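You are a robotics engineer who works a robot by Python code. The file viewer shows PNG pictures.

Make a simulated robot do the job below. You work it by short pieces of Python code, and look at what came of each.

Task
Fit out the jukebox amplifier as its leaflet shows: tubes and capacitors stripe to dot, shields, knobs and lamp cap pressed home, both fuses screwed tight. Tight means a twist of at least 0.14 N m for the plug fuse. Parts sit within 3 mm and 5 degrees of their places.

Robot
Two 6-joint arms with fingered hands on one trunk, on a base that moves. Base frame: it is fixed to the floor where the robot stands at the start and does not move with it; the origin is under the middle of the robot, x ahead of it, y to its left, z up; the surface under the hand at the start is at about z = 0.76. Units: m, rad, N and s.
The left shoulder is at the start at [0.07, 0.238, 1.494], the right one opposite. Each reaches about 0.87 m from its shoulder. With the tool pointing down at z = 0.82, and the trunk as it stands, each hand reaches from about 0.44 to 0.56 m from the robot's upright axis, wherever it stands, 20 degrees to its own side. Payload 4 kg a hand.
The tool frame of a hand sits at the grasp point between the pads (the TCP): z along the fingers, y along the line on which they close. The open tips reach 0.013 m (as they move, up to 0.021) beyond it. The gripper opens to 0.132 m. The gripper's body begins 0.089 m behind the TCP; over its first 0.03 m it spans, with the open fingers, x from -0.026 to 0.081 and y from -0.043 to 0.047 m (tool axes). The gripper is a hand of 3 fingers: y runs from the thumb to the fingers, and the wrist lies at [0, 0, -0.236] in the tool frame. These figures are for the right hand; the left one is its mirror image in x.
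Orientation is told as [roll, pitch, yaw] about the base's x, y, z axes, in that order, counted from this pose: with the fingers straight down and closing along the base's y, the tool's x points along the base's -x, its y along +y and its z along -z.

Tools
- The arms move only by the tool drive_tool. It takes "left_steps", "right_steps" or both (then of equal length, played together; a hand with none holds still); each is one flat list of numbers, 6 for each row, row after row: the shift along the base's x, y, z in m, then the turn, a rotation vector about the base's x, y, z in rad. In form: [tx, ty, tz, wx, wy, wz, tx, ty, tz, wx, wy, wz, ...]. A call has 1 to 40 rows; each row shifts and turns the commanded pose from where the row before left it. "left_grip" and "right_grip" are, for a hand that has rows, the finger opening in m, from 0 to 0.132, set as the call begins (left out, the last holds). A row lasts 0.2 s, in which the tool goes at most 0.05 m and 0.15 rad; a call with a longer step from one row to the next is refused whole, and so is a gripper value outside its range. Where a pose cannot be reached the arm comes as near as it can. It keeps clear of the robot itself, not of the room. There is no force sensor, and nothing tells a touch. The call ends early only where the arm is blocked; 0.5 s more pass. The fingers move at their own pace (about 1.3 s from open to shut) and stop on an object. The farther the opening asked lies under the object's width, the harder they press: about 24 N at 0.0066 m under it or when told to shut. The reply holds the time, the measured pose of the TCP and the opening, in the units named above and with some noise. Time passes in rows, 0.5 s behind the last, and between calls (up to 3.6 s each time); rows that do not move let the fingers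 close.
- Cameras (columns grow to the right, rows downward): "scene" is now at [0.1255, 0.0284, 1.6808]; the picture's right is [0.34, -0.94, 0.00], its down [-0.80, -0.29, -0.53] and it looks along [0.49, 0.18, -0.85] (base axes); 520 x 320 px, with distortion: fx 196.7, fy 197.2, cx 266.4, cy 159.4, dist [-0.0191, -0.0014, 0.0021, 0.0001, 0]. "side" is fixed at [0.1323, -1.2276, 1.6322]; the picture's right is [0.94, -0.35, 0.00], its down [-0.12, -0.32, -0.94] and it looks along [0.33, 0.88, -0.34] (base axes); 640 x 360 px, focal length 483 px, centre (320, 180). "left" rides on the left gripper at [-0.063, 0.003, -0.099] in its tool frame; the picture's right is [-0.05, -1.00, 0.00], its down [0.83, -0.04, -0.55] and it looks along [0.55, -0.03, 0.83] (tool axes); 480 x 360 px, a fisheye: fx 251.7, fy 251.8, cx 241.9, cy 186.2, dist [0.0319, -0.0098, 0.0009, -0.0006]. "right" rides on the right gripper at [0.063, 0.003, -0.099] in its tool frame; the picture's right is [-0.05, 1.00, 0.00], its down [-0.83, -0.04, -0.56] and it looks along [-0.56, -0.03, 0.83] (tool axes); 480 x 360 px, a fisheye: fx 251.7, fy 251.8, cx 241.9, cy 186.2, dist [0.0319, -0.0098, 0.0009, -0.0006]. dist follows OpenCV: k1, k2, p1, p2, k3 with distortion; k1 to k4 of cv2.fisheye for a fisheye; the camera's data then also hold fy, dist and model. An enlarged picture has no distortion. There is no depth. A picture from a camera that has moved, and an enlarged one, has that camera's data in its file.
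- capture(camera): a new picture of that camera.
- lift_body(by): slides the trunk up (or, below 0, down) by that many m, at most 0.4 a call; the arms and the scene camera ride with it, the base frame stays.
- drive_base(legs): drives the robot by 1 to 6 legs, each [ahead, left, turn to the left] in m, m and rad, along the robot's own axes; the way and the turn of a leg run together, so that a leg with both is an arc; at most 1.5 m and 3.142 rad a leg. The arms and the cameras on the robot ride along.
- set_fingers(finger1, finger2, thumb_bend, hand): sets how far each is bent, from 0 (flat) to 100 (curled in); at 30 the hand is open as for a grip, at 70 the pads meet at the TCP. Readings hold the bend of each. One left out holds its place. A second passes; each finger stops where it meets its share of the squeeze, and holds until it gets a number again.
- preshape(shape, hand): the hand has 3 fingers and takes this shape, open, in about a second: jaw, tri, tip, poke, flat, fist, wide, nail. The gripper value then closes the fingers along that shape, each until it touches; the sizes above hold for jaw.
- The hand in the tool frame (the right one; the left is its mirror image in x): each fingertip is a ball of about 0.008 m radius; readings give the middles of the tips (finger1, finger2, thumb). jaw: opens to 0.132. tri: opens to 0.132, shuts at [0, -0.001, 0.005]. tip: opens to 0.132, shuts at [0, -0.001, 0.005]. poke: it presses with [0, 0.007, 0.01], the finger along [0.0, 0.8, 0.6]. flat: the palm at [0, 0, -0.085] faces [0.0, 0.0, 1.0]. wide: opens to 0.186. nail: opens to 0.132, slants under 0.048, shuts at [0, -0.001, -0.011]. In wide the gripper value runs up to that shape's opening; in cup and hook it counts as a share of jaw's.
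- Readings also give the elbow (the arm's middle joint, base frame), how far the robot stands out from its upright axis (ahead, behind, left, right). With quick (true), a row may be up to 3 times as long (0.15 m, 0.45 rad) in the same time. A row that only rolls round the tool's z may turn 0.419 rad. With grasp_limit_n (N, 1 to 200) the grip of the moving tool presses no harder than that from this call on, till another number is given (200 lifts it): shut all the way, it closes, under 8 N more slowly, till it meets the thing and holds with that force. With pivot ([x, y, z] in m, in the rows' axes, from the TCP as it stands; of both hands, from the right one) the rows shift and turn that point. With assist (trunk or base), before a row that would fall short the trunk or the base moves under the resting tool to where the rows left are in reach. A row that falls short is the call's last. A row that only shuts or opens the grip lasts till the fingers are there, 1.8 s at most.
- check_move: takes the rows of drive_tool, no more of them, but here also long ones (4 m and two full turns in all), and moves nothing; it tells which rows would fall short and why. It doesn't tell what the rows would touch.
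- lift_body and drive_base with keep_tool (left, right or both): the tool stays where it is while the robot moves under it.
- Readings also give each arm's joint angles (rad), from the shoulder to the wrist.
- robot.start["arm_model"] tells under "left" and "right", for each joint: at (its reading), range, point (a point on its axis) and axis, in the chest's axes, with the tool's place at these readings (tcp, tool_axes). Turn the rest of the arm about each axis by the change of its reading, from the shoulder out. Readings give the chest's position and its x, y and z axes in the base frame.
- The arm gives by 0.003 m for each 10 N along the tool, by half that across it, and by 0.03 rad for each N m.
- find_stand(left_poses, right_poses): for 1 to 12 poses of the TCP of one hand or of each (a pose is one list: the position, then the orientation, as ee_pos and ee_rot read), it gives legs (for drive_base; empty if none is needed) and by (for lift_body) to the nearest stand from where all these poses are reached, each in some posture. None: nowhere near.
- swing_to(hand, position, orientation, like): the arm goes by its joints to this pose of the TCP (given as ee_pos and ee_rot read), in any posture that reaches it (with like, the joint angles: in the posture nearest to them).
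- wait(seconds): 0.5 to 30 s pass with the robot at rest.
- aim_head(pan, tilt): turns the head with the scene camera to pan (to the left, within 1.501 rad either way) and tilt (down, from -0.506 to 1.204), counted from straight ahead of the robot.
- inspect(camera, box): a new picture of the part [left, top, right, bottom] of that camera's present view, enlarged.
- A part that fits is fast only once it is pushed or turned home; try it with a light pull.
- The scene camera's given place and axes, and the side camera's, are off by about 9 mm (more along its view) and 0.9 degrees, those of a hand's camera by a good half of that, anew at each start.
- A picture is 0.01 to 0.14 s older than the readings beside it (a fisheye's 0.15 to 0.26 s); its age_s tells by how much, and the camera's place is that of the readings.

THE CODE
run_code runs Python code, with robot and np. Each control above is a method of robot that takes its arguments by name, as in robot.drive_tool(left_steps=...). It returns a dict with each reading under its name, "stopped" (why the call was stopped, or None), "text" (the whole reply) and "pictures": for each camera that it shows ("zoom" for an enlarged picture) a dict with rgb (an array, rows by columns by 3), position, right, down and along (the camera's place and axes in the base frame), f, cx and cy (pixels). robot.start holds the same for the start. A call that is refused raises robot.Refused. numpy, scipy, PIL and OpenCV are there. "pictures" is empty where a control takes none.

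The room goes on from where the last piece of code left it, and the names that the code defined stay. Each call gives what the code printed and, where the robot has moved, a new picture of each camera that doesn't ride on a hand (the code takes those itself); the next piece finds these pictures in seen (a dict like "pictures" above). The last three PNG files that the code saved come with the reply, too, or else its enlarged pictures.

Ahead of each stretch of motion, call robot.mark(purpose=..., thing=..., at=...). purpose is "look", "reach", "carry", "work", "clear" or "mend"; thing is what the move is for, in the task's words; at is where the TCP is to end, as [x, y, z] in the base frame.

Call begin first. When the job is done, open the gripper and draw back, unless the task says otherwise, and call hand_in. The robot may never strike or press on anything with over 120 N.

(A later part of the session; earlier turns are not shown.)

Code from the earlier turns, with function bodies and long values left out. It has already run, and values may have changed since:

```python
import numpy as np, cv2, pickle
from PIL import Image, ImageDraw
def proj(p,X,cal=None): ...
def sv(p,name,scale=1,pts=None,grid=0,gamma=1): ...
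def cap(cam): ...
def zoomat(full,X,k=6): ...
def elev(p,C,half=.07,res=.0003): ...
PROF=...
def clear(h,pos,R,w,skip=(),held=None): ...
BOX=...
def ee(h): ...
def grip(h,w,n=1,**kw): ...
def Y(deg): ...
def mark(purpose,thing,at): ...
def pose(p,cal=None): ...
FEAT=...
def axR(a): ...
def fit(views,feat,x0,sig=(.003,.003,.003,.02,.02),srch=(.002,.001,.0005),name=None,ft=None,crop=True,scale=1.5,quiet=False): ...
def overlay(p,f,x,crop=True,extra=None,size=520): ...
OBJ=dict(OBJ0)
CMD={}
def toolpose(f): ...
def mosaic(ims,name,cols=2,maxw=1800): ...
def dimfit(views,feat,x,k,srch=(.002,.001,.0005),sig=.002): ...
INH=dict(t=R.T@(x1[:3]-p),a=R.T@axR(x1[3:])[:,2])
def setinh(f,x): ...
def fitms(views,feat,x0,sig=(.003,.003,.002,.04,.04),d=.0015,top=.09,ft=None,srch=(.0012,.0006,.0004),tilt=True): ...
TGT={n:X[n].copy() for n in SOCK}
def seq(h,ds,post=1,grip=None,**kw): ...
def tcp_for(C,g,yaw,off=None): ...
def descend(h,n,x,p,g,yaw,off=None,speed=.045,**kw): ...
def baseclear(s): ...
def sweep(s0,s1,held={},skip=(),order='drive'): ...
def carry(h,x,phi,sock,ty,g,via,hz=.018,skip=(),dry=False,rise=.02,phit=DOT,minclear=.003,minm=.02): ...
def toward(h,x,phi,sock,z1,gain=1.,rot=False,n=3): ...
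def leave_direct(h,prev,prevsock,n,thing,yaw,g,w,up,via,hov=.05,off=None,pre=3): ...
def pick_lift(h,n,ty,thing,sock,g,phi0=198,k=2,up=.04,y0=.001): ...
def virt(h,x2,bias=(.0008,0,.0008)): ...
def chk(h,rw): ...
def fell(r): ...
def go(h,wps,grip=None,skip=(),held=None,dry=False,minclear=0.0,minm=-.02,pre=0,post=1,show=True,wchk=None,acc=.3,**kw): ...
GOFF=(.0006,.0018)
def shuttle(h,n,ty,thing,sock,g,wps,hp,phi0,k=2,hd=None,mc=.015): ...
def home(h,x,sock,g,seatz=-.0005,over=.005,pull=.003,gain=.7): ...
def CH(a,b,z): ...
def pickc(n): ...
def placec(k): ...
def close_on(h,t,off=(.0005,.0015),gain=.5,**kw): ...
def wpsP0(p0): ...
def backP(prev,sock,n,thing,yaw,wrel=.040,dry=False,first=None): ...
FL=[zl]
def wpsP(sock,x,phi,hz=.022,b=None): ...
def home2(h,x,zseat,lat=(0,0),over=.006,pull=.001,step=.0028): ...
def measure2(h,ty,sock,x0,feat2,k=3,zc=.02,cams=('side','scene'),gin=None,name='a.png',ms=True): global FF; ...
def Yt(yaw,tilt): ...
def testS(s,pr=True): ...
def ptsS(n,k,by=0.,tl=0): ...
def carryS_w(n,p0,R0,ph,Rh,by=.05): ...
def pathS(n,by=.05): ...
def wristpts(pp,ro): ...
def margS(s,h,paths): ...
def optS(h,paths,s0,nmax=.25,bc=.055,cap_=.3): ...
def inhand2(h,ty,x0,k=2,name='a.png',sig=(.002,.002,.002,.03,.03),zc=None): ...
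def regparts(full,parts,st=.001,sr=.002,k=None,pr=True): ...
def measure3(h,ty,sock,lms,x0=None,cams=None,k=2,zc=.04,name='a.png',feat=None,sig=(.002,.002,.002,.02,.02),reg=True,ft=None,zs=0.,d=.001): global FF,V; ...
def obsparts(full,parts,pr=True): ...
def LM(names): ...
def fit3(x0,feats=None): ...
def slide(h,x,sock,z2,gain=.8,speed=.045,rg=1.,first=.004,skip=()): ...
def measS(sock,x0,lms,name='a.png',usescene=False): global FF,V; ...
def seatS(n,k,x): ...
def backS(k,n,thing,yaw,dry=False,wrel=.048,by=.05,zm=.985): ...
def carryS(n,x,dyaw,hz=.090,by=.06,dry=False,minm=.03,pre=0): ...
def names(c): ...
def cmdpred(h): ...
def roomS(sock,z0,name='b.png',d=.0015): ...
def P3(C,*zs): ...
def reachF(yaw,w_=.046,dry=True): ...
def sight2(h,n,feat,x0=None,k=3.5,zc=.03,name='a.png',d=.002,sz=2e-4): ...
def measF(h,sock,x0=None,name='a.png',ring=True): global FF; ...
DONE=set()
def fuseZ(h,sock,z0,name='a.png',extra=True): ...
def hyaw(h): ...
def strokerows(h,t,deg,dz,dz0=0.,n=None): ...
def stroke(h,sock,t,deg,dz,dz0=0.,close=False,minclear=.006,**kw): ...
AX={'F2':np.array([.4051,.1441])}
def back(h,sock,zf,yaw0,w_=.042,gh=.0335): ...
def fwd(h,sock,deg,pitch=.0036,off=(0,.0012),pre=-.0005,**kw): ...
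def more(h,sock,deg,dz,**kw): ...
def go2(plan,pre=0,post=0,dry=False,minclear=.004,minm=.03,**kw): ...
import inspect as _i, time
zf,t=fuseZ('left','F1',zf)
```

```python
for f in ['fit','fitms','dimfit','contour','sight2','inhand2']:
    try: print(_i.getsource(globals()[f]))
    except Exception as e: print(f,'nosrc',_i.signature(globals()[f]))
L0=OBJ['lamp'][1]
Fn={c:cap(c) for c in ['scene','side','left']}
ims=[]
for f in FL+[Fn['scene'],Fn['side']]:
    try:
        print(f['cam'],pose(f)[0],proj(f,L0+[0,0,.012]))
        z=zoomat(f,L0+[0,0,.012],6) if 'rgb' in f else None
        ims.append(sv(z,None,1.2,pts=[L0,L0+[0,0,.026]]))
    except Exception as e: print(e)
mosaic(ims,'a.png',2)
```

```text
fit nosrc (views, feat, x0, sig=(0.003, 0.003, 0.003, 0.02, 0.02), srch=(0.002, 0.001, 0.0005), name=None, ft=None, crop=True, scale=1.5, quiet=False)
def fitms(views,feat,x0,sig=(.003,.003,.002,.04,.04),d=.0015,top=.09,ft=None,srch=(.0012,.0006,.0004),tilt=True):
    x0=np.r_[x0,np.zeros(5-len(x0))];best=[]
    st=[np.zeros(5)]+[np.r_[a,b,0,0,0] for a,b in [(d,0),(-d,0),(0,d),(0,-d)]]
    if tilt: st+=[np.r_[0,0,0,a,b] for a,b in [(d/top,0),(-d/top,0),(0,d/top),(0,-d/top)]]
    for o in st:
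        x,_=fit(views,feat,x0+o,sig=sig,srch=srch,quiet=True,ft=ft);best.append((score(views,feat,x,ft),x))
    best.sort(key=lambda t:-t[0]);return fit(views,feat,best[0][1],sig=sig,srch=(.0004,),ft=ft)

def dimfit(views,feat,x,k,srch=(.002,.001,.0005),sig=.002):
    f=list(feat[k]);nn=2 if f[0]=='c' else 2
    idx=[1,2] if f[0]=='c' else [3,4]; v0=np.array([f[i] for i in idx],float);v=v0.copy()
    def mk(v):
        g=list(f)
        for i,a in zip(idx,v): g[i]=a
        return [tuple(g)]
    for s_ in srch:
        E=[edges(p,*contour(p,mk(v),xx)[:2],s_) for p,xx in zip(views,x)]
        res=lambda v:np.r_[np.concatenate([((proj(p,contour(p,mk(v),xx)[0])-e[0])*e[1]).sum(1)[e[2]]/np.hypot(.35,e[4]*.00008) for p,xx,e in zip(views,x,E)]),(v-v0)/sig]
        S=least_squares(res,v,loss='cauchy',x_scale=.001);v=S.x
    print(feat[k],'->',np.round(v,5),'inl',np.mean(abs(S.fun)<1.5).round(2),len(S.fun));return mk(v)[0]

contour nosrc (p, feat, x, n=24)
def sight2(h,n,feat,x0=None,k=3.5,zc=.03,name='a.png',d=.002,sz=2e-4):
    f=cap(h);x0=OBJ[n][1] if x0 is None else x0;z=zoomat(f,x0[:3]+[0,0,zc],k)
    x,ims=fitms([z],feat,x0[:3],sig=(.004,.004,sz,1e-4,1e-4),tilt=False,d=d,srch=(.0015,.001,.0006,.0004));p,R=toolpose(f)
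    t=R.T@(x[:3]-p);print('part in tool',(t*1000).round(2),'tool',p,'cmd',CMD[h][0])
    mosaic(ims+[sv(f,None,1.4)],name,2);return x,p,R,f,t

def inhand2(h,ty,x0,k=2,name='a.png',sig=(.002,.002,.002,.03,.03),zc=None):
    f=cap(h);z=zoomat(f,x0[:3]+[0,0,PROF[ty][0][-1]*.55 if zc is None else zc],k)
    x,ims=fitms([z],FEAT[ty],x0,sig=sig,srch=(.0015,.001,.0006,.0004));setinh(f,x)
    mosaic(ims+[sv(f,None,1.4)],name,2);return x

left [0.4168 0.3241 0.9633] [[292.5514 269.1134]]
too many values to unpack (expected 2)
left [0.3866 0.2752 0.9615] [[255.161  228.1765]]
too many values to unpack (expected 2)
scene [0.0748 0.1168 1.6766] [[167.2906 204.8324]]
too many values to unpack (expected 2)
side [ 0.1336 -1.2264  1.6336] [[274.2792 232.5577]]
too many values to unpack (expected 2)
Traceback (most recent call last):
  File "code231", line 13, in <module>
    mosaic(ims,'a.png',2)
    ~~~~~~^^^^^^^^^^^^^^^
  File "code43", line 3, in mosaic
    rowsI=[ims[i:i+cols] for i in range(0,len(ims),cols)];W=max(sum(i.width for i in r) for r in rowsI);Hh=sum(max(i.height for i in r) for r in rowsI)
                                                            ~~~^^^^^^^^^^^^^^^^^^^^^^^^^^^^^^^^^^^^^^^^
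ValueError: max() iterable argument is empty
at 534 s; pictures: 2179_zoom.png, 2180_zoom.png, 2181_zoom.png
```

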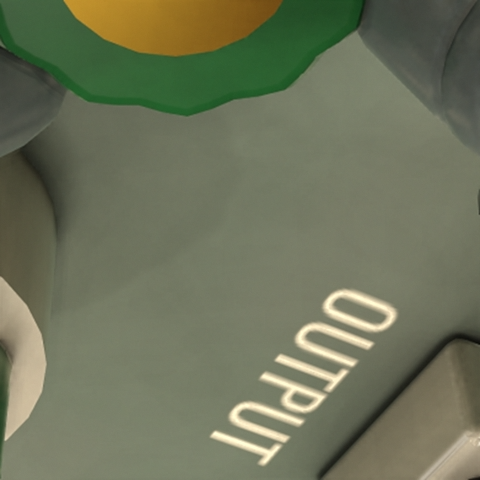

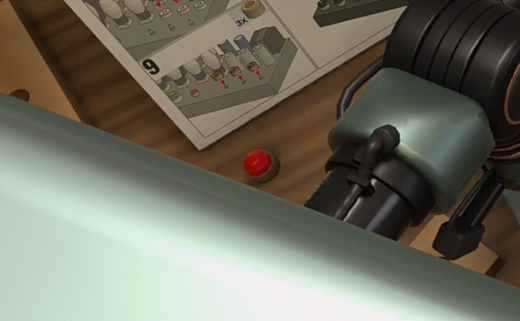

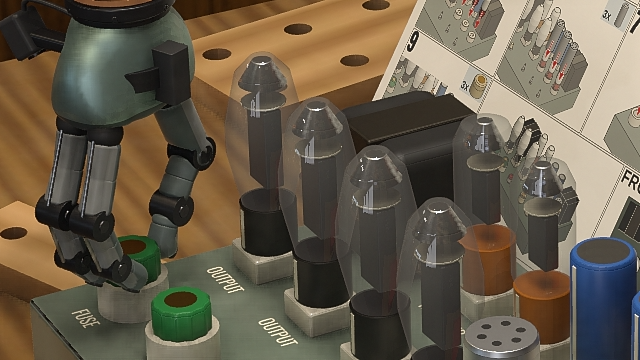

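```python
zs_=zoomat(Fn['scene'],L0+[0,0,.012],6)
ims=[sv(f,None,1.5) for f in FL]+[sv(elev(f,L0+[0,0,.012],.025,.0001),None,1,gamma=.8) for f in FL]+[sv(elev(zs_,L0+[0,0,.012],.025,.0001),None,1,gamma=.8)]
mosaic(ims,'a.png',3)
print(BOX)
```

```text
{'leaflet': (array([0.7219, 0.3056, 0.8938]), array([[ 0.231 ,  0.4671, -0.8535],
       [-0.973 ,  0.1093, -0.2035],
       [-0.0018,  0.8774,  0.4797]]), (0.213, np.float64(0.1524518198074213), 0.004)), 'tr1': (array([0.564, 0.221, 0.871]), array([[ 0.9827, -0.1853,  0.    ],
       [ 0.1853,  0.9827,  0.    ],
       [ 0.    ,  0.    ,  1.    ]]), (0.034, 0.036, 0.041)), 'tr2': (array([ 0.626, -0.124,  0.871]), array([[ 0.9827, -0.1853,  0.    ],
       [ 0.1853,  0.9827,  0.    ],
       [ 0.    ,  0.    ,  1.    ]]), (0.034, 0.036, 0.041)), 'chassis': (array([0.5136, 0.0425, 0.795 ]), array([[ 0.9827, -0.1853,  0.    ],
       [ 0.1853,  0.9827,  0.    ],
       [ 0.    ,  0.    ,  1.    ]]), (0.131, 0.229, 0.035)), 'tray': (array([ 0.731, -0.343,  0.791]), array([[ 0.9945, -0.1045,  0.    ],
       [ 0.1045,  0.9945,  0.    ],
       [ 0.    ,  0.    ,  1.    ]]), (0.13, 0.113, 0.031)), 'jukebox': (array([0.5  , 1.35 , 0.692]), array([[ 0.9827, -0.1853,  0.    ],
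       [ 0.1853,  0.9827,  0.    ],
       [ 0.    ,  0.    ,  1.    ]]), (0.4, 0.33, 0.7)), 'rack': (array([0.654 , 0.641 , 0.7705]), array([[ 0.9455, -0.3256,  0.    ],
       [ 0.3256,  0.9455,  0.    ],
       [ 0.    ,  0.    ,  1.    ]]), (0.137, 0.068, 0.0105)), 'rack2': (array([0.3885, 0.3736, 0.77  ]), array([[ 0.5289,  0.8487,  0.    ],
       [-0.8487,  0.5289,  0.    ],
       [ 0.    ,  0.    ,  1.    ]]), (0.0865, 0.0315, 0.01))}
at 534 s; pictures: a.png
```

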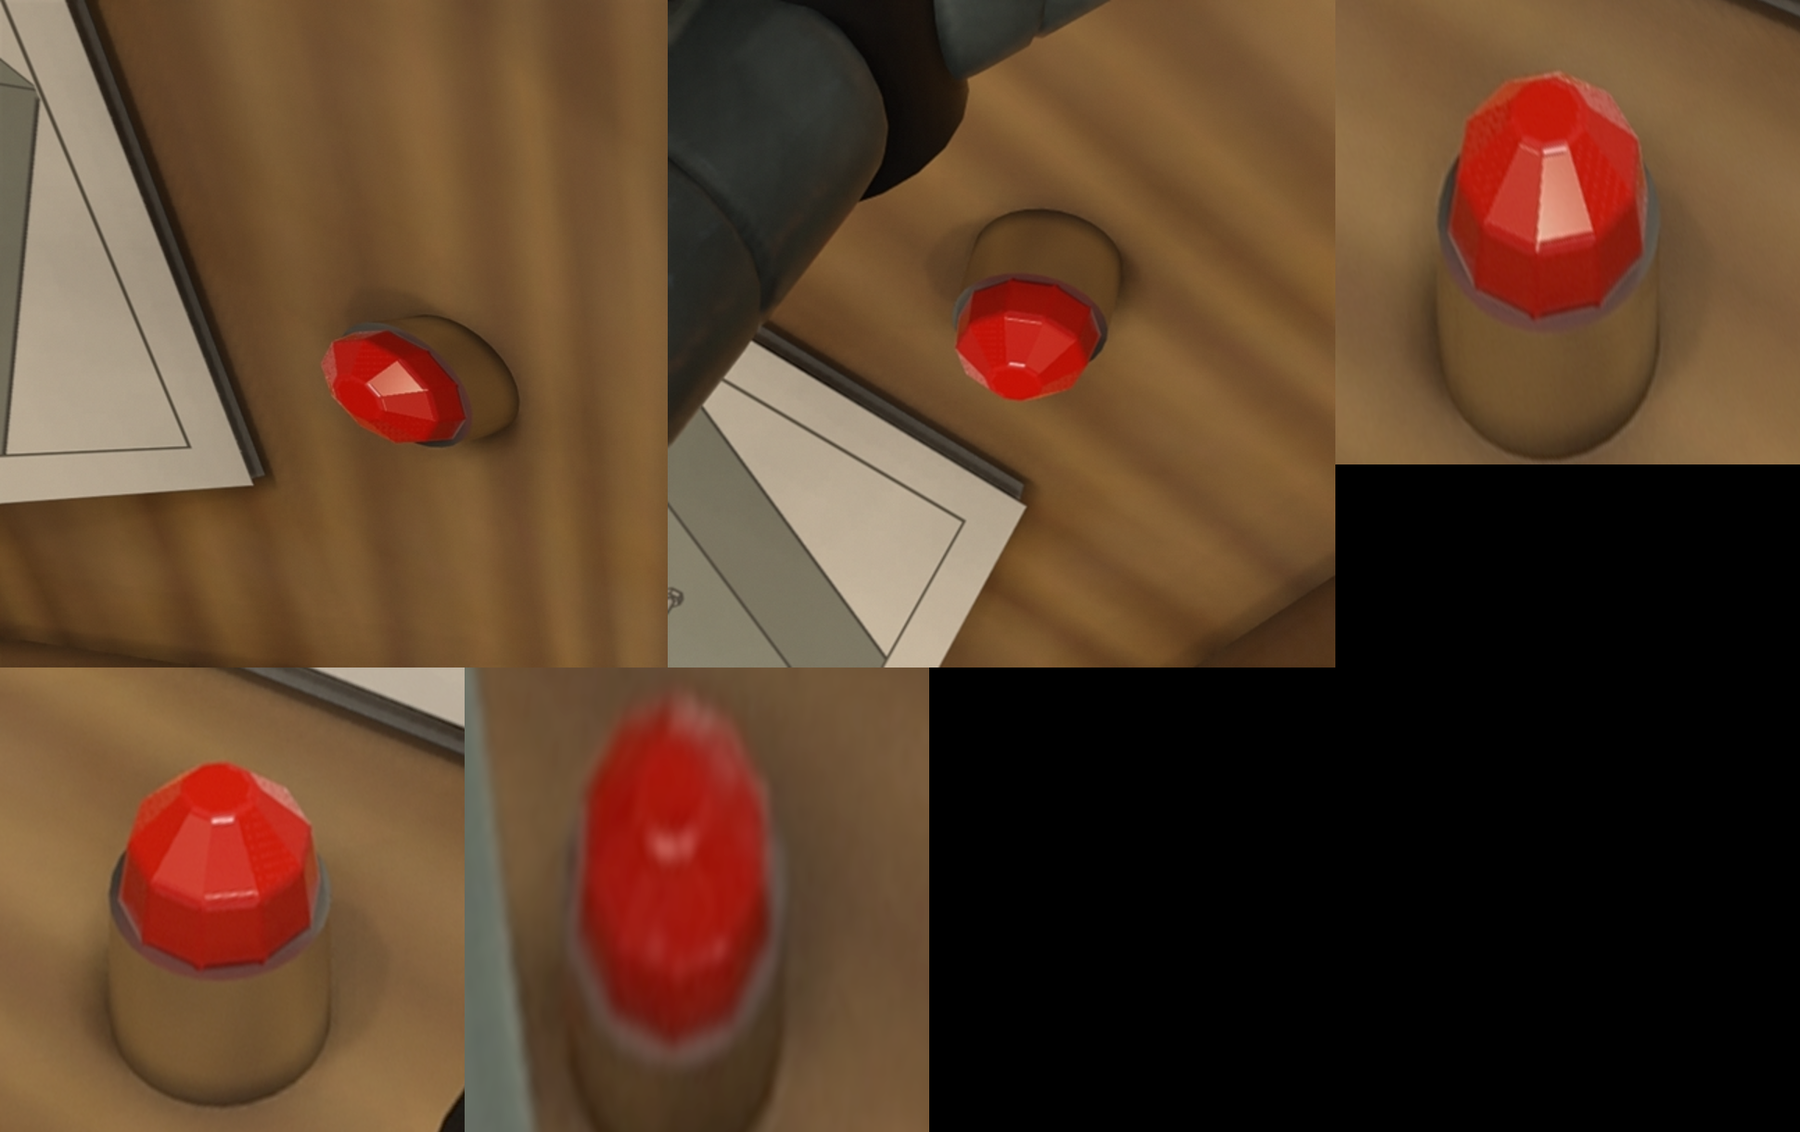

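```python
ftL=[('c',0.0003,.0118,'low'),('c',.013,.0118,'front'),('s',.002,.011,.0118,.0118)]
xs=[]
for f in FL:
    x,ims_=fitms([f],ftL,np.r_[L0[:2],.7595],sig=(.004,.004,1e-4,1e-4,1e-4),tilt=False,d=.002,srch=(.0015,.001,.0006,.0004));xs.append(x)
for it in range(2):
    ftL[2]=dimfit(FL,ftL,xs,2,srch=(.0008,.0005));ftL[1]=dimfit(FL,ftL,xs,1,srch=(.001,.0005))
    xs=[fit([f],ftL,x,sig=(.004,.004,1e-4,1e-4,1e-4),srch=(.0006,.0004),quiet=True)[0] for f,x in zip(FL,xs)]
print(xs)
mosaic([overlay(f,ftL,x,size=600) for f,x in zip(FL,xs)],'a.png',2)
```

```text
fit [0.561  0.4452 0.7595] tilt deg [-0.  0.] sd [0.09 0.09 0.1 ] [0.01 0.01] [('left', 68, 0.74)]
fit [0.5608 0.4439 0.7595] tilt deg [-0.  0.] sd [0.11 0.1  0.1 ] [0.01 0.01] [('left', 67, 0.87)]
('s', 0.002, 0.011, 0.0118, 0.0118) -> [0.0119 0.0119] inl 0.72 43
('c', 0.013, 0.0118, 'front') -> [0.0134 0.012 ] inl 0.98 48
('s', 0.002, 0.011, np.float64(0.011932367459670686), np.float64(0.011866878808606979)) -> [0.012  0.0119] inl 0.9 42
('c', np.float64(0.013382496633339503), np.float64(0.011950346833757421), 'front') -> [0.0135 0.012 ] inl 1.0 47
[array([ 0.561 ,  0.4451,  0.7595, -0.    ,  0.    ]), array([ 0.5607,  0.4439,  0.7596, -0.    ,  0.    ])]
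at 534 s; pictures: a.png
```

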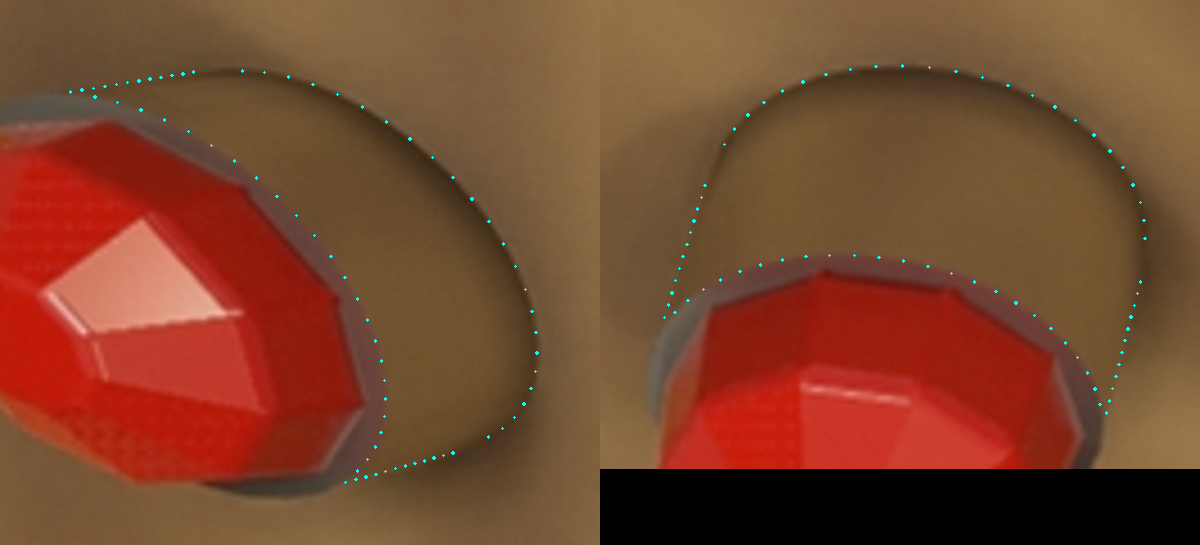

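```python
FEAT['Lc']=[('c',0.0003,.0119,'low'),('c',.0135,.012,'front'),('s',.002,.011,.012,.012)]
PROF['L']=([0,.0135,.019,.026],[.012,.012,.0105,.004])
OBJ['lamp']=('L',np.array([.5608,.4443,.7595]))
print(GOFF,CMD['left'][0],hyaw('left'))
for yaw in (-190,-180,-169.3,-160):
    tg=tcp_for(OBJ['lamp'][1],.0155,yaw,(0.0003,.002))
    print(yaw,clear('left',tg,Y(yaw),.04,('lamp','table')),clear('left',tcp_for(TGT['L'],.0195,yaw,(0.0003,.002)),Y(yaw),.036,('sL','chassis')))
p0=CMD['left'][0]
tgL=tcp_for(OBJ['lamp'][1],.0155,-169.3,(0.0003,.002))
wpsL=[(p0+[0,0,.03],None,.08,.008),(np.array([.385,.27,.91]),Y(-215),.2,.03),(np.array([.47,.40,.875]),Y(-180),.22,.04),(tgL+[0,0,.04],Y(-169.3),.15)]
pp,ro=go('left',wpsL,grip=.042,skip=('sF1','iF1','chassis'),dry=True)
print(len(pp));print(pp.round(3))
```

```text
(0.0006, 0.0018) [0.3934 0.2136 0.8658] -235.0
-190 (np.float64(0.028620046401718308), 'leaflet') (np.float64(0.007272057783610935), 'iF2')
-180 (np.float64(0.03365311893960813), 'leaflet') (np.float64(0.002918655808717533), 'iF2')
-169.3 (np.float64(0.029898993062469535), 'leaflet') (np.float64(0.0012560065589186115), 'iF2')
-160 (np.float64(0.025848597527328043), 'leaflet') (np.float64(0.0027321212337249167), 'iF2')
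rows 16 margins [0.5  0.41 0.45 1.91 0.57 1.27] clear 8.2 mm iO1 row 1
17
[[0.393 0.214 0.866]
 [0.393 0.214 0.872]
 [0.393 0.214 0.887]
 [0.393 0.219 0.897]
 [0.391 0.233 0.901]
 [0.388 0.253 0.905]
 [0.391 0.274 0.907]
 [0.406 0.301 0.902]
 [0.423 0.329 0.894]
 [0.441 0.356 0.887]
 [0.459 0.382 0.879]
 [0.476 0.399 0.87 ]
 [0.498 0.414 0.856]
 [0.521 0.426 0.841]
 [0.542 0.437 0.827]
 [0.556 0.444 0.818]
 [0.56  0.446 0.815]]
at 534 s; pictures: scene, side
```

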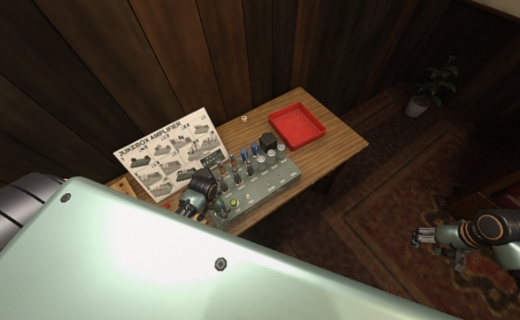

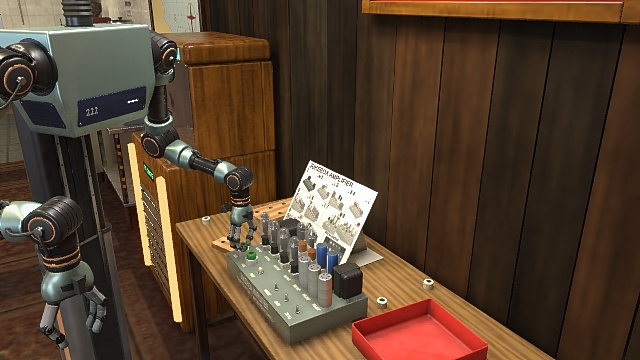

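```python
print(TGT['F2'],TGT['L'],TGT['O3'],TGT['O4'],TGT['K1'])
for yaw in range(-260,-89,10):
    tg=tcp_for(OBJ['lamp'][1],.0155,yaw,(0.0003,.002))
    a=clear('left',tg,Y(yaw),.04,('lamp','table'));b=clear('left',tcp_for(TGT['L'],.0195,yaw,(0.0003,.002)),Y(yaw),.036,('sL','chassis'));c=clear('left',tcp_for(TGT['L'],.0135,yaw,(0.0003,.002)),Y(yaw),.022,('sL','chassis'))
    print(yaw,round(a[0]*1000,1),a[1],round(b[0]*1000,1),b[1],round(c[0]*1000,1),c[1])
```

```text
[0.4053 0.1436 0.8502] [0.4183 0.0749 0.83  ] [0.5018 0.0906 0.8463] [0.5148 0.0218 0.8464] [ 0.4387 -0.0332  0.83  ]
-260 9.0 leaflet 1.2 iO3 5.3 iO3
-250 9.2 leaflet 3.2 iO3 7.0 iO3
-240 10.5 leaflet 8.7 iO3 11.8 iO3
-230 12.9 leaflet 16.4 iO3 18.7 iO3
-220 16.2 leaflet 24.8 iO3 23.8 iO3
-210 19.8 leaflet 19.9 sF2 19.8 sF2
-200 23.9 leaflet 13.4 iF2 13.8 iF2
-190 28.6 leaflet 7.3 iF2 7.9 iF2
-180 33.7 leaflet 2.9 iF2 3.8 iF2
-170 30.2 leaflet 1.3 iF2 2.3 iF2
-160 25.8 leaflet 2.7 iF2 3.7 iF2
-150 21.9 leaflet 6.9 iF2 7.6 iF2
-140 18.6 leaflet 13.0 iF2 13.4 iF2
-130 15.9 leaflet 19.6 sF2 19.6 sF2
-120 13.9 leaflet 15.9 iO3 17.9 iO3
-110 12.2 leaflet 9.2 iO3 12.1 iO3
-100 11.1 leaflet 4.9 iO3 8.5 iO3
-90 11.0 leaflet 4.0 iO3 8.0 iO3
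at 534 s; pictures: none, as the robot has not moved
```

```python
tgL=tcp_for(OBJ['lamp'][1],.0155,-140,(0.0003,.002))
wpsL=[(p0+[0,0,.03],None,.08,.008),(np.array([.385,.27,.91]),Y(-215),.2,.03),(np.array([.47,.40,.875]),Y(-165),.22,.04),(tgL+[0,0,.04],Y(-140),.15)]
pp,ro=go('left',wpsL,grip=.042,skip=('sF1','iF1','chassis'),dry=True)
mark('clear','left fuse',p0)
seq('left',[((0,0,0),2)],post=0,grip=.042,grasp_limit_n=200)
mark('reach','lamp cap',tgL)
go('left',wpsL,skip=('sF1','iF1','chassis'),minclear=.005,post=2)
xL,pL,RL_,fL,tL=sight2('left','lamp',FEAT['Lc'],k=4,zc=.012)
```

```text
rows 18 margins [0.49 0.41 0.46 1.91 0.57 1.27] clear 8.2 mm iO1 row 1
t 535.0 left [0.3934 0.2126 0.8647] [ -0.29  -0.34 125.08] w 0.0415 q [-0.38  0.23  0.    1.76  0.21 -1.38 -1.73] stand [-0.0247  0.1821 -0.753   1.4944]
   tips [[-0.0115, 0.0296, 0.0065], [0.0112, 0.0287, 0.0039], [0.0007, -0.0304, 0.004]] [57.0, 57.0, 57.0]
   moved mm [-2.4  2.2 -0.3] err [-0.  -1.  -1.1] rot [ 0.45 -0.04  0.08]
rows 18 margins [0.5  0.41 0.46 1.91 0.57 1.27] clear 8.3 mm iO1 row 1
t 540.1 left [0.5597 0.4461 0.813 ] [  -0.11   -0.06 -139.97] w 0.0414 q [-0.22  0.73  0.    0.95  0.95 -0.93 -0.62] stand [-0.0247  0.182  -0.753   1.494 ]
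   tips [[-0.0115, 0.0296, 0.0065], [0.0112, 0.0287, 0.0039], [0.0007, -0.0304, 0.004]] [57.0, 57.0, 57.0]
   err mm [ 0.4  0.5 -2. ] rot deg [0.05 0.12 0.03]
fit [0.5606 0.4449 0.7596] tilt deg [-0.  0.] sd [0.06 0.06 0.19] [0.01 0.01] [('left', 69, 0.96)]
part in tool [ 0.85  3.06 54.99] tool [0.5582 0.4465 0.8146] cmd [0.5593 0.4456 0.815 ]
at 540 s; pictures: scene, side, a.png
```

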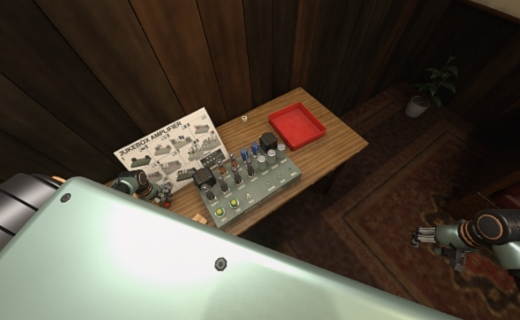

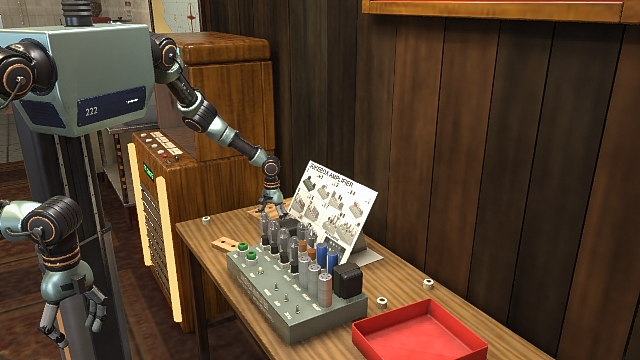

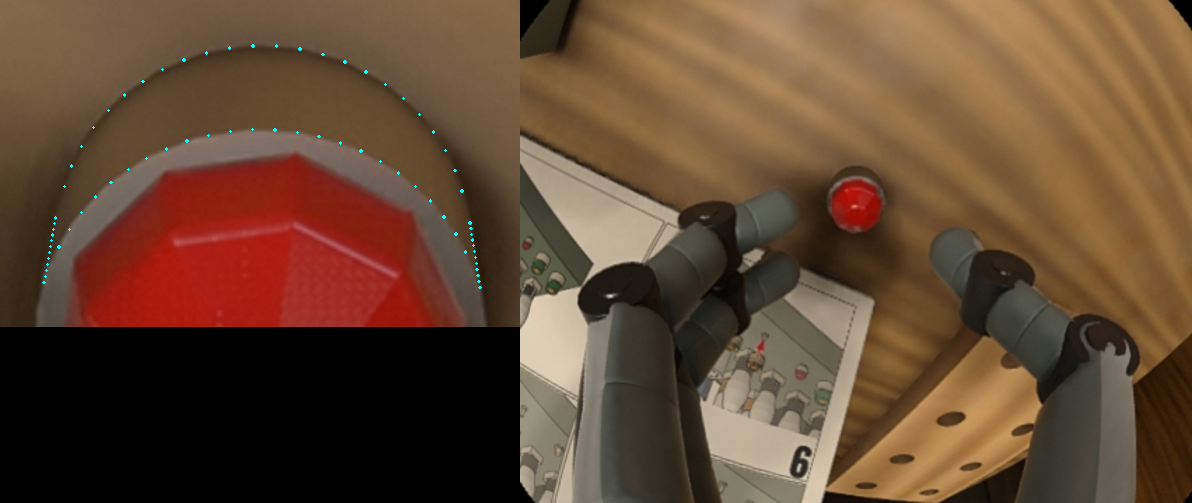

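```python
OBJ['lamp']=('L',xL[:3].copy())
descend('left','lamp',xL,pL,.016,-140,off=(.0003,.002),speed=.06)
grip('left',0.0,2)
f=cap('left');p,R=toolpose(f);xg=np.r_[p+R@[.0003,.002,.016],0,0]
z=zoomat(f,xg[:3]+[0,0,.012],3)
xh,ims=fitms([z],FEAT['Lc'],xg,sig=(.002,.002,.002,.03,.03),d=.001,srch=(.001,.0006,.0004));setinh(f,xh)
mosaic(ims+[sv(z,None,1.2)],'a.png',2)
```

```text
rows 5 margins [0.93 0.62 0.16 1.91 0.54 2.18] clear 3.0 mm table row 5
t 541.6 left [0.5575 0.4455 0.7744] [  -0.11   -0.17 -139.97] w 0.0414 q [-0.05  0.64  0.    0.66  0.92 -0.85 -0.8 ] stand [-0.0247  0.182  -0.753   1.494 ]
   tips [[-0.0115, 0.0296, 0.0065], [0.0112, 0.0287, 0.0039], [0.0007, -0.0304, 0.004]] [57.0, 57.0, 57.0]
   err mm [-2.6  0.2 -1.6] rot deg [-0.02  0.21  0.03]
t 543.3 left [0.5575 0.4448 0.7753] [  -0.11   -0.06 -139.97] w 0.0151 q [-0.04  0.64  0.    0.65  0.92 -0.85 -0.8 ] stand [-0.0247  0.182  -0.753   1.494 ]
   tips [[-0.0119, 0.0111, 0.0044], [0.0131, 0.0165, 0.0057], [-0.0004, -0.0152, 0.0032]] [68.0, 65.0, 65.0]
fit [0.5604 0.4458 0.7575] tilt deg [-1.99  0.87] sd [0.22 0.29 0.72] [0.63 0.54] [('left', 40, 0.95)]
in hand [ 2.08  1.95 16.84] [ 1.84 -1.18]
at 543 s; pictures: scene, side, a.png
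```

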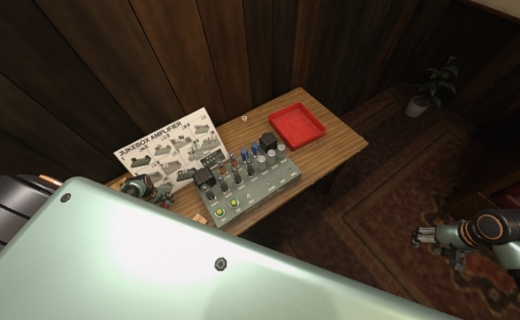

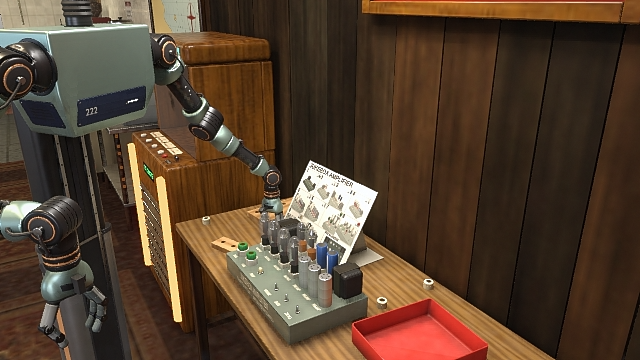

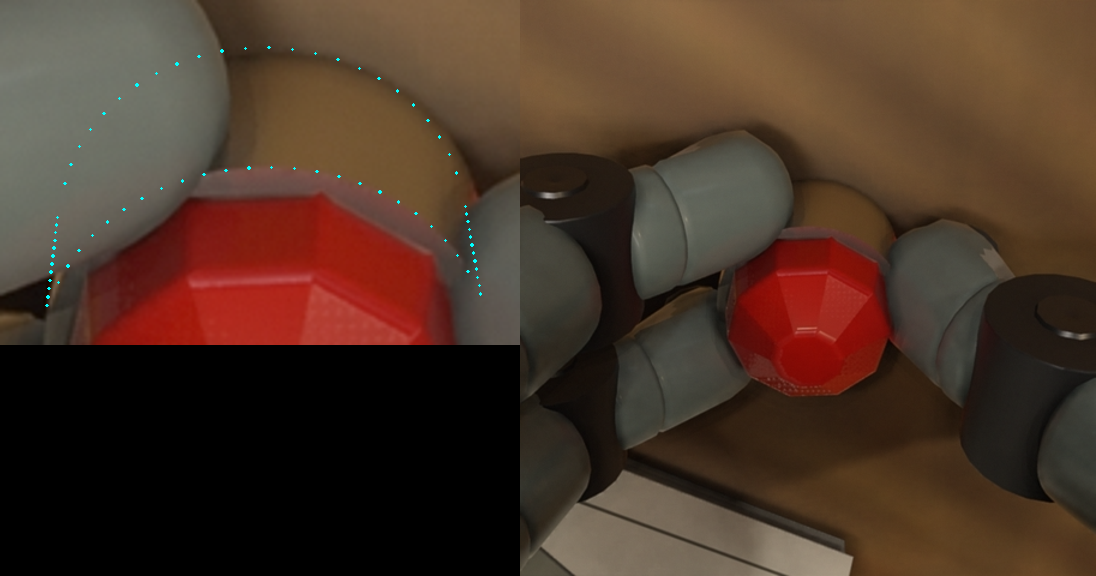

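```python
import re
p0=CMD['left'][0]
Cl=TGT['L']+[0,0,.0165+.012]
tgH=Cl-Y(-130)@INH['t']
wps=[(p0+[0,0,.025],None,.08,.008),(np.array([.44,.375,.885]),None,.22,.04),(np.array([.365,.24,.915]),None,.25,.05),(np.array([.385,.11,.905]),Y(-130),.2,.03),(tgH+[0,0,.012],None,.1,.008),(tgH,None,.06)]
try:
    pp,ro=go('left',wps,skip=('lamp',),held=('L',.0168),dry=True)
except Exception as e: print('err',e)
print(pp.round(3))
for q_,r_ in zip(pp,ro): print(clear('left',q_,r_.as_matrix(),.016,('lamp',),('L',.0168)),end=' ')
```

```text
(h, pp, ro, w, skip=(), held=None, st=None, pr=True)
rows 18 margins [0.47 0.12 0.16 1.93 0.45 2.18] clear -8.3 mm table row 0
[[0.56  0.445 0.776]
 [0.56  0.445 0.782]
 [0.56  0.445 0.796]
 [0.549 0.439 0.809]
 [0.527 0.426 0.824]
 [0.498 0.409 0.845]
 [0.466 0.39  0.867]
 [0.437 0.365 0.885]
 [0.413 0.326 0.896]
 [0.389 0.284 0.905]
 [0.374 0.242 0.911]
 [0.371 0.204 0.912]
 [0.376 0.166 0.909]
 [0.382 0.132 0.907]
 [0.389 0.11  0.903]
 [0.399 0.094 0.897]
 [0.41  0.081 0.89 ]
 [0.415 0.075 0.881]
 [0.415 0.075 0.875]]
(np.float64(-0.008307845062128661), 'table') (np.float64(-0.0026919155936837476), 'table') (np.float64(0.011963132628635808), 'table') (np.float64(0.02454965906500285), 'table') (np.float64(0.039746196500383704), 'table') (np.float64(0.06043555633404886), 'table') (np.float64(0.07358806594524411), 'rack2') (np.float64(0.060980929939953535), 'iO1') (np.float64(0.03709182367983885), 'iO1') (np.float64(0.02508063922213054), 'iO1') (np.float64(0.024648008007943024), 'iF1') (np.float64(0.02044234973706852), 'iF1') (np.float64(0.023427628200492195), 'iF2') (np.float64(0.01621431913387954), 'iF2') (np.float64(0.018908160026360532), 'iF2') (np.float64(0.025748379923122785), 'iF2') (np.float64(0.018854429618490355), 'sL') (np.float64(0.009157985891660527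), 'sL') (np.float64(0.0035448660694030985), 'sL')
at 543 s; pictures: scene, side
```

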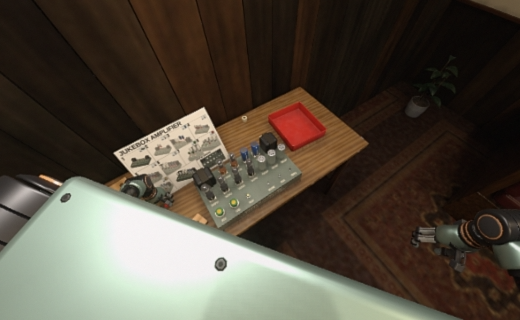

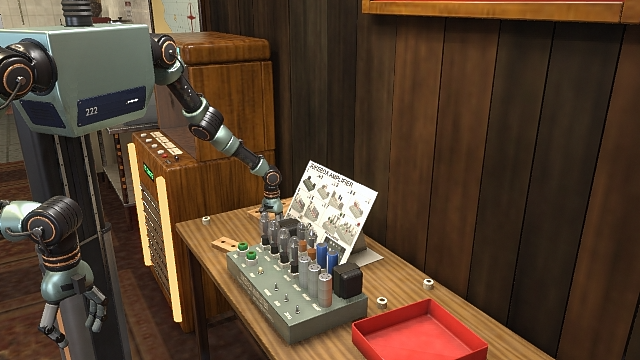

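```python
mark('carry','lamp cap',tgH-[0,0,.025])
go('left',wps,skip=('lamp','table','sL'),held=('L',.0168),minclear=.008,post=2)
FF={c:cap(c) for c in('left','side','scene')}
xp=cmdpred('left');print(xp)
zh=zoomat(FF['left'],xp[:3]+[0,0,.006],3);zs=zoomat(FF['side'],xp[:3],6);zc=zoomat(FF['scene'],xp[:3],6)
C=TGT['L']+[0,0,.026]
mosaic([sv(zh,None,1.2),sv(elev(zs,C,.0325,.000125),None,1.1,gamma=.8),sv(zc,None,1.2),sv(FF['left'],None,1.3)],'a.png',2)
```

```text
rows 18 margins [0.47 0.12 0.16 1.93 0.45 2.18] clear 15.9 mm iF2 row 13
t 548.1 left [0.4157 0.0745 0.8767] [  -0.11   -0.11 -129.77] w 0.0141 q [-0.04 -0.05  0.    1.52 -0.04 -1.48  0.06] stand [-0.0247  0.182  -0.753   1.4941]
   tips [[-0.0115, 0.0078, 0.0036], [0.0125, 0.0172, 0.0053], [0.0002, -0.0134, 0.0029]] [70.0, 65.0, 65.0]
   err mm [ 0.2 -0.   1.4] rot deg [-0.01  0.16  0.22]
[ 0.4183  0.0749  0.8585 -0.0378  0.0048]
at 548 s; pictures: scene, side, a.png
```

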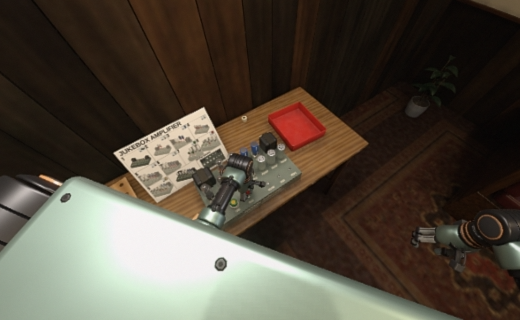

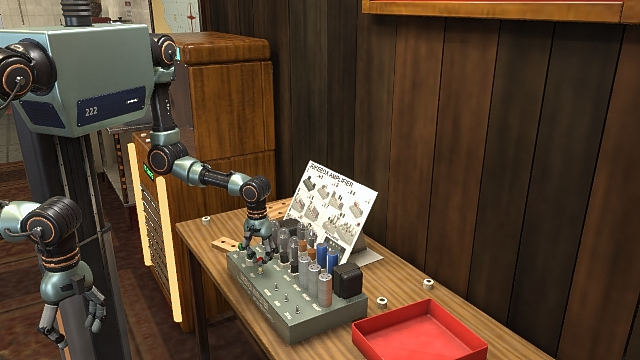

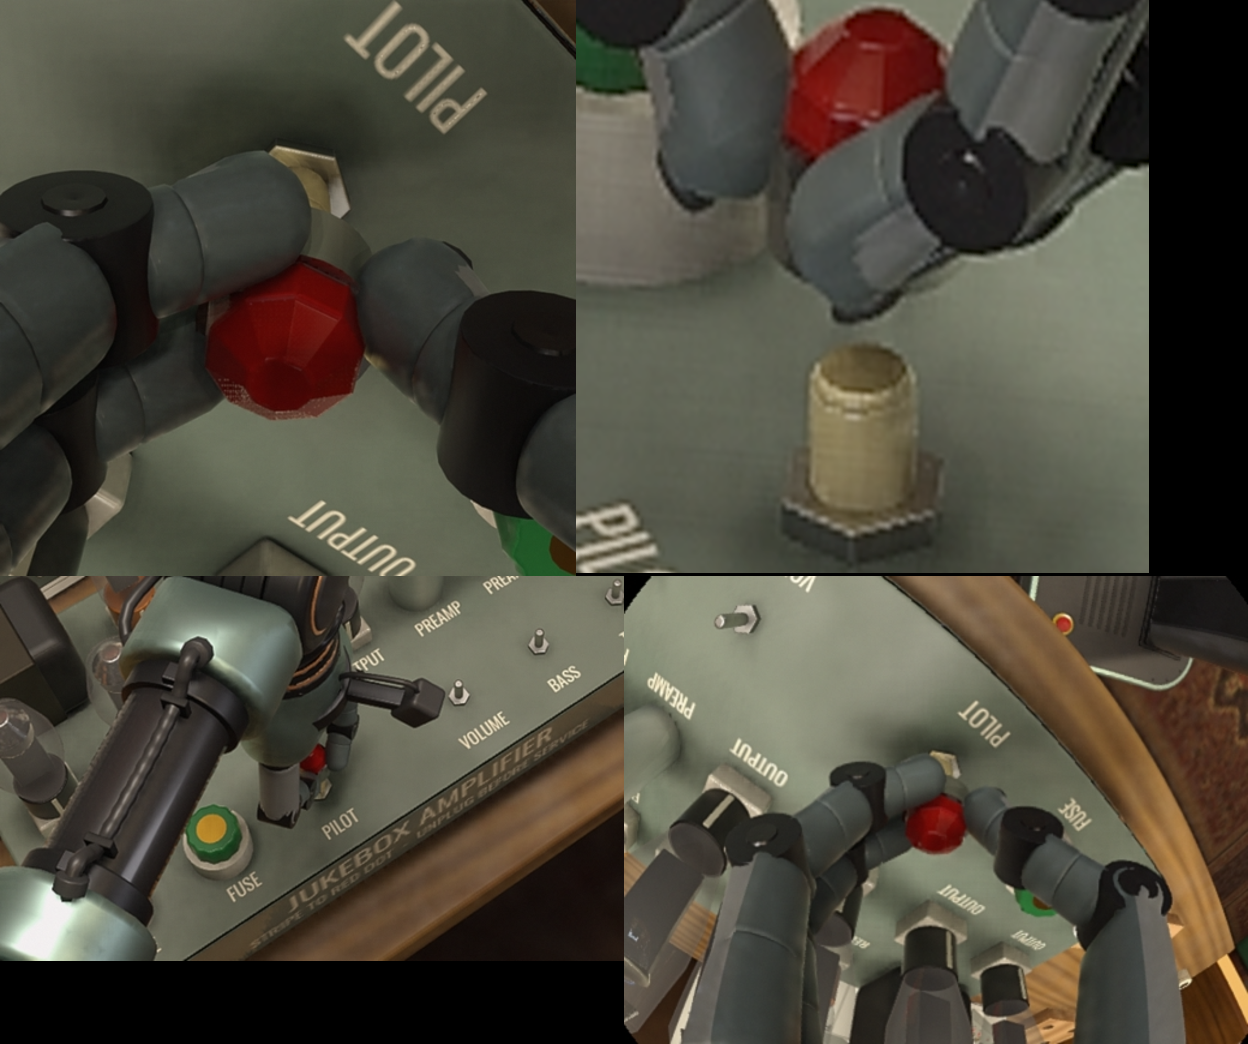

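```python
zh6=zoomat(FF['left'],xp[:3]+[0,0,.012],6)
zL=z  # the picture right after the grasp
mosaic([sv(zh6,None,1.9,grid=40,gamma=.6),sv(zL,None,1.9,grid=40,gamma=.7)],'a.png',2)
mosaic([sv(zs,None,2.8,grid=20,gamma=.7).crop((600,150,1300,900)),sv(zc,None,2.8,grid=20,gamma=.7).crop((450,200,1050,750))],'b.png',2)
print(zh6['rgb'].shape,zh6['f'],zL['f'],zs['f'],zc['f'])
```

```text
(480, 480, 3) 1489.9 716.8 2886.4 1173.7
at 548 s; pictures: a.png, b.png
```

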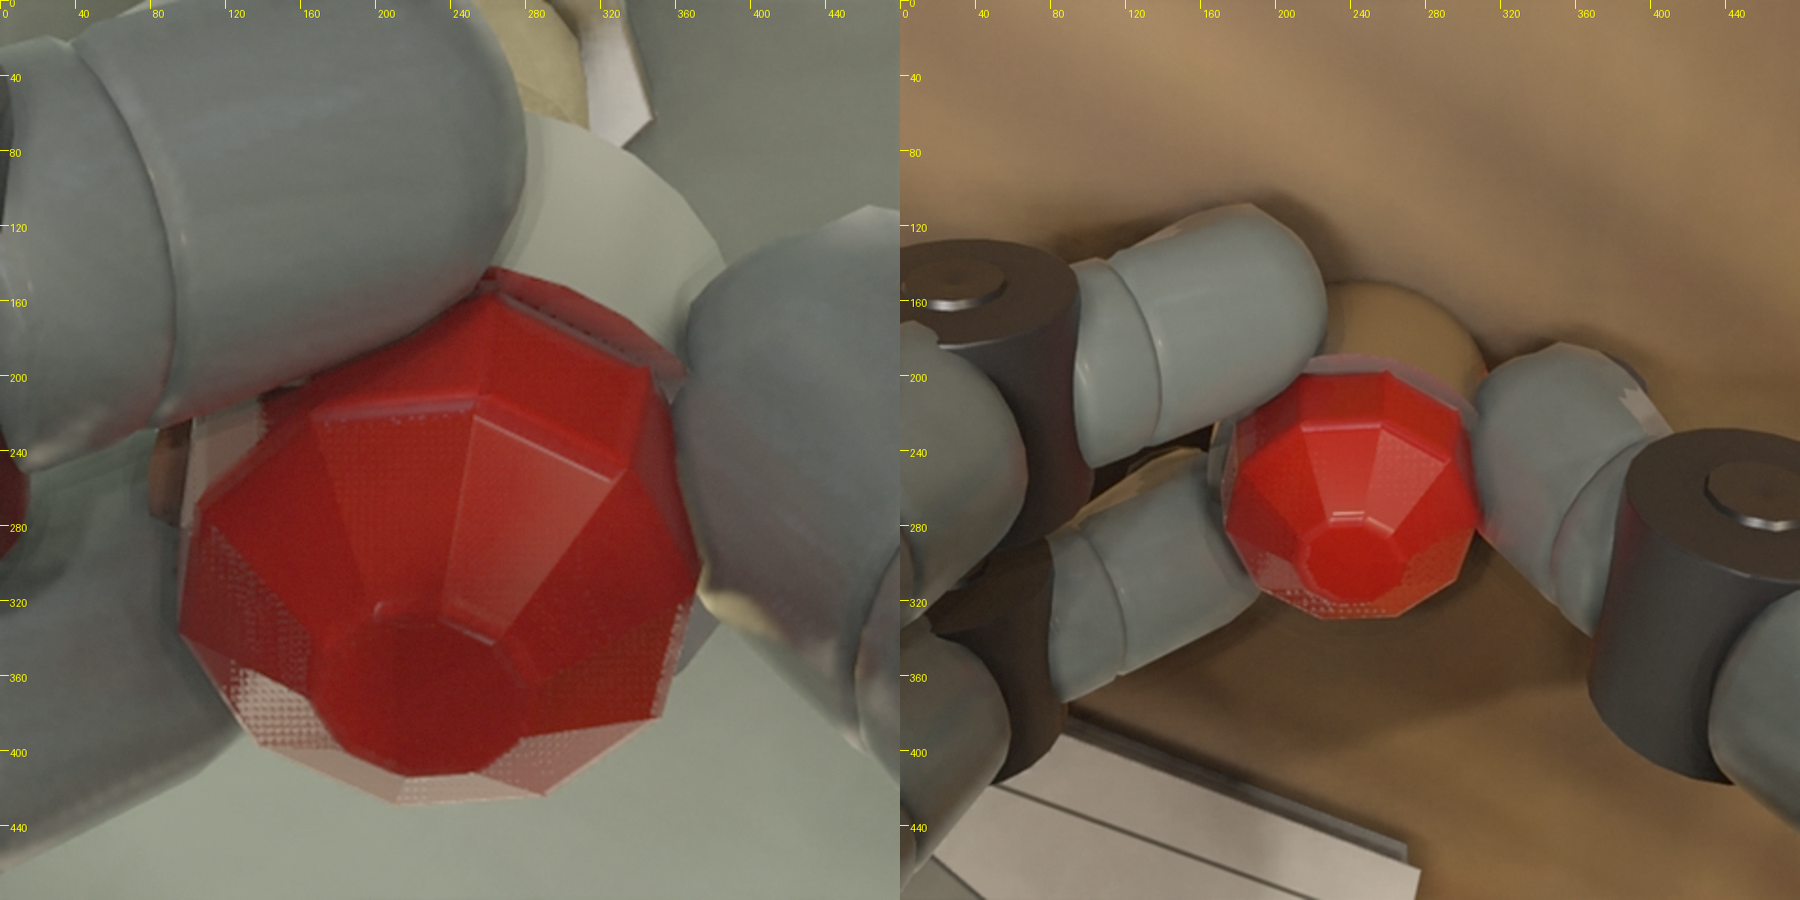

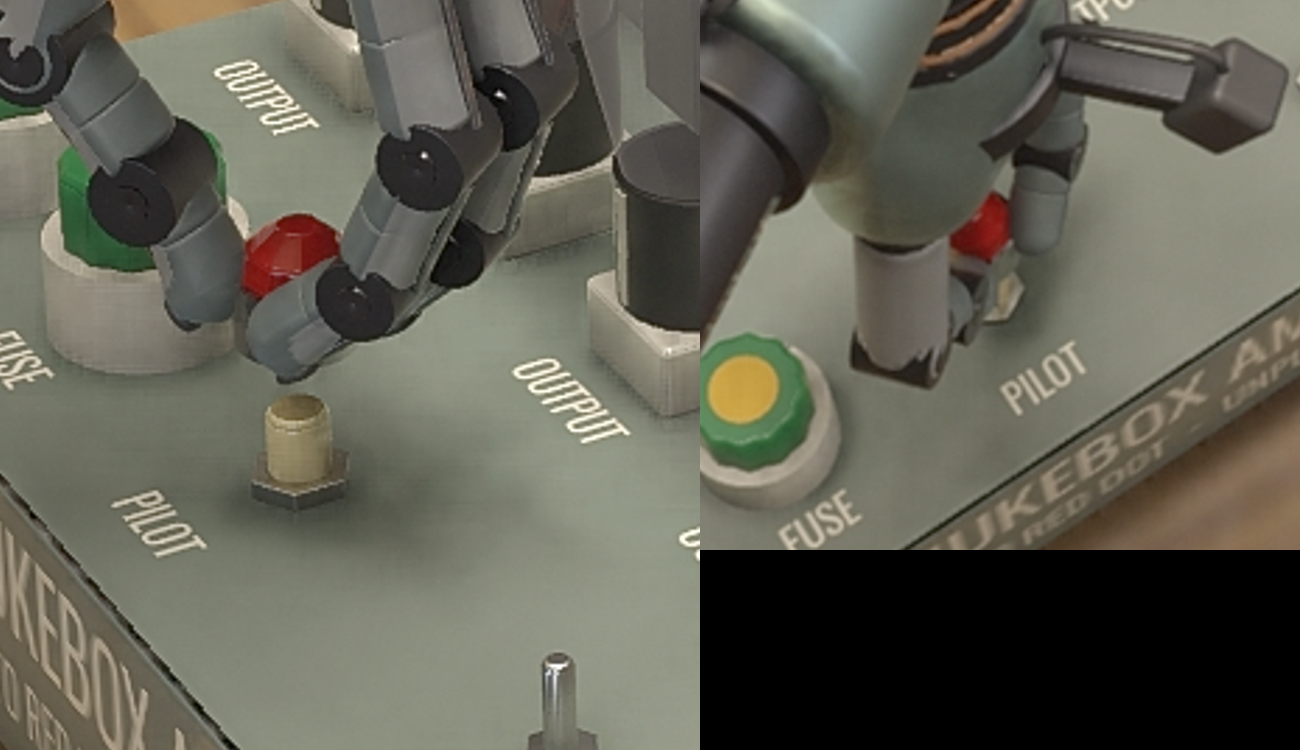

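```python
def crop(f,box,s,gamma=.7):
    im=np.clip(255*(f['rgb']/255.)**gamma,0,255).astype(np.uint8);l,t_,r_,b=box
    I=Image.fromarray(im).crop(box).resize(((r_-l)*s,(b-t_)*s),Image.BICUBIC);from PIL import ImageDraw;d=ImageDraw.Draw(I)
    for x_ in range((l//10+1)*10,r_,10): d.line([((x_-l+.5)*s,0),((x_-l+.5)*s,8)],fill='yellow');d.text(((x_-l+.5)*s-8,10),str(x_),fill='yellow')
    for y_ in range((t_//10+1)*10,b,10): d.line([(0,(y_-t_+.5)*s),(8,(y_-t_+.5)*s)],fill='yellow');d.text((10,(y_-t_+.5)*s-5),str(y_),fill='yellow')
    return I
from scipy.spatial import ConvexHull
def domeV(x,ph,D):
    a=ph+np.arange(10)*np.pi/5;Rr=axR(x[3:5])
    return [x[:3]+np.c_[r_*np.cos(a),r_*np.sin(a),np.full(10,z_)]@Rr.T for z_,r_ in D]
def wire(f,x,ph,D,box,s):
    from PIL import ImageDraw
    I=crop(f,box,s);d=ImageDraw.Draw(I)
    for ring in domeV(x,ph,D):
        for q_ in proj(f,ring):
            a_,b_=(q_[0]-box[0]+.5)*s,(q_[1]-box[1]+.5)*s;d.ellipse([a_-2,b_-2,a_+2,b_+2],fill='cyan')
    return I
mosaic([crop(FL[0],(220,215,360,335),6),crop(FL[1],(195,185,335,305),6)],'a.png',2)
```

```text
at 548 s; pictures: a.png
```

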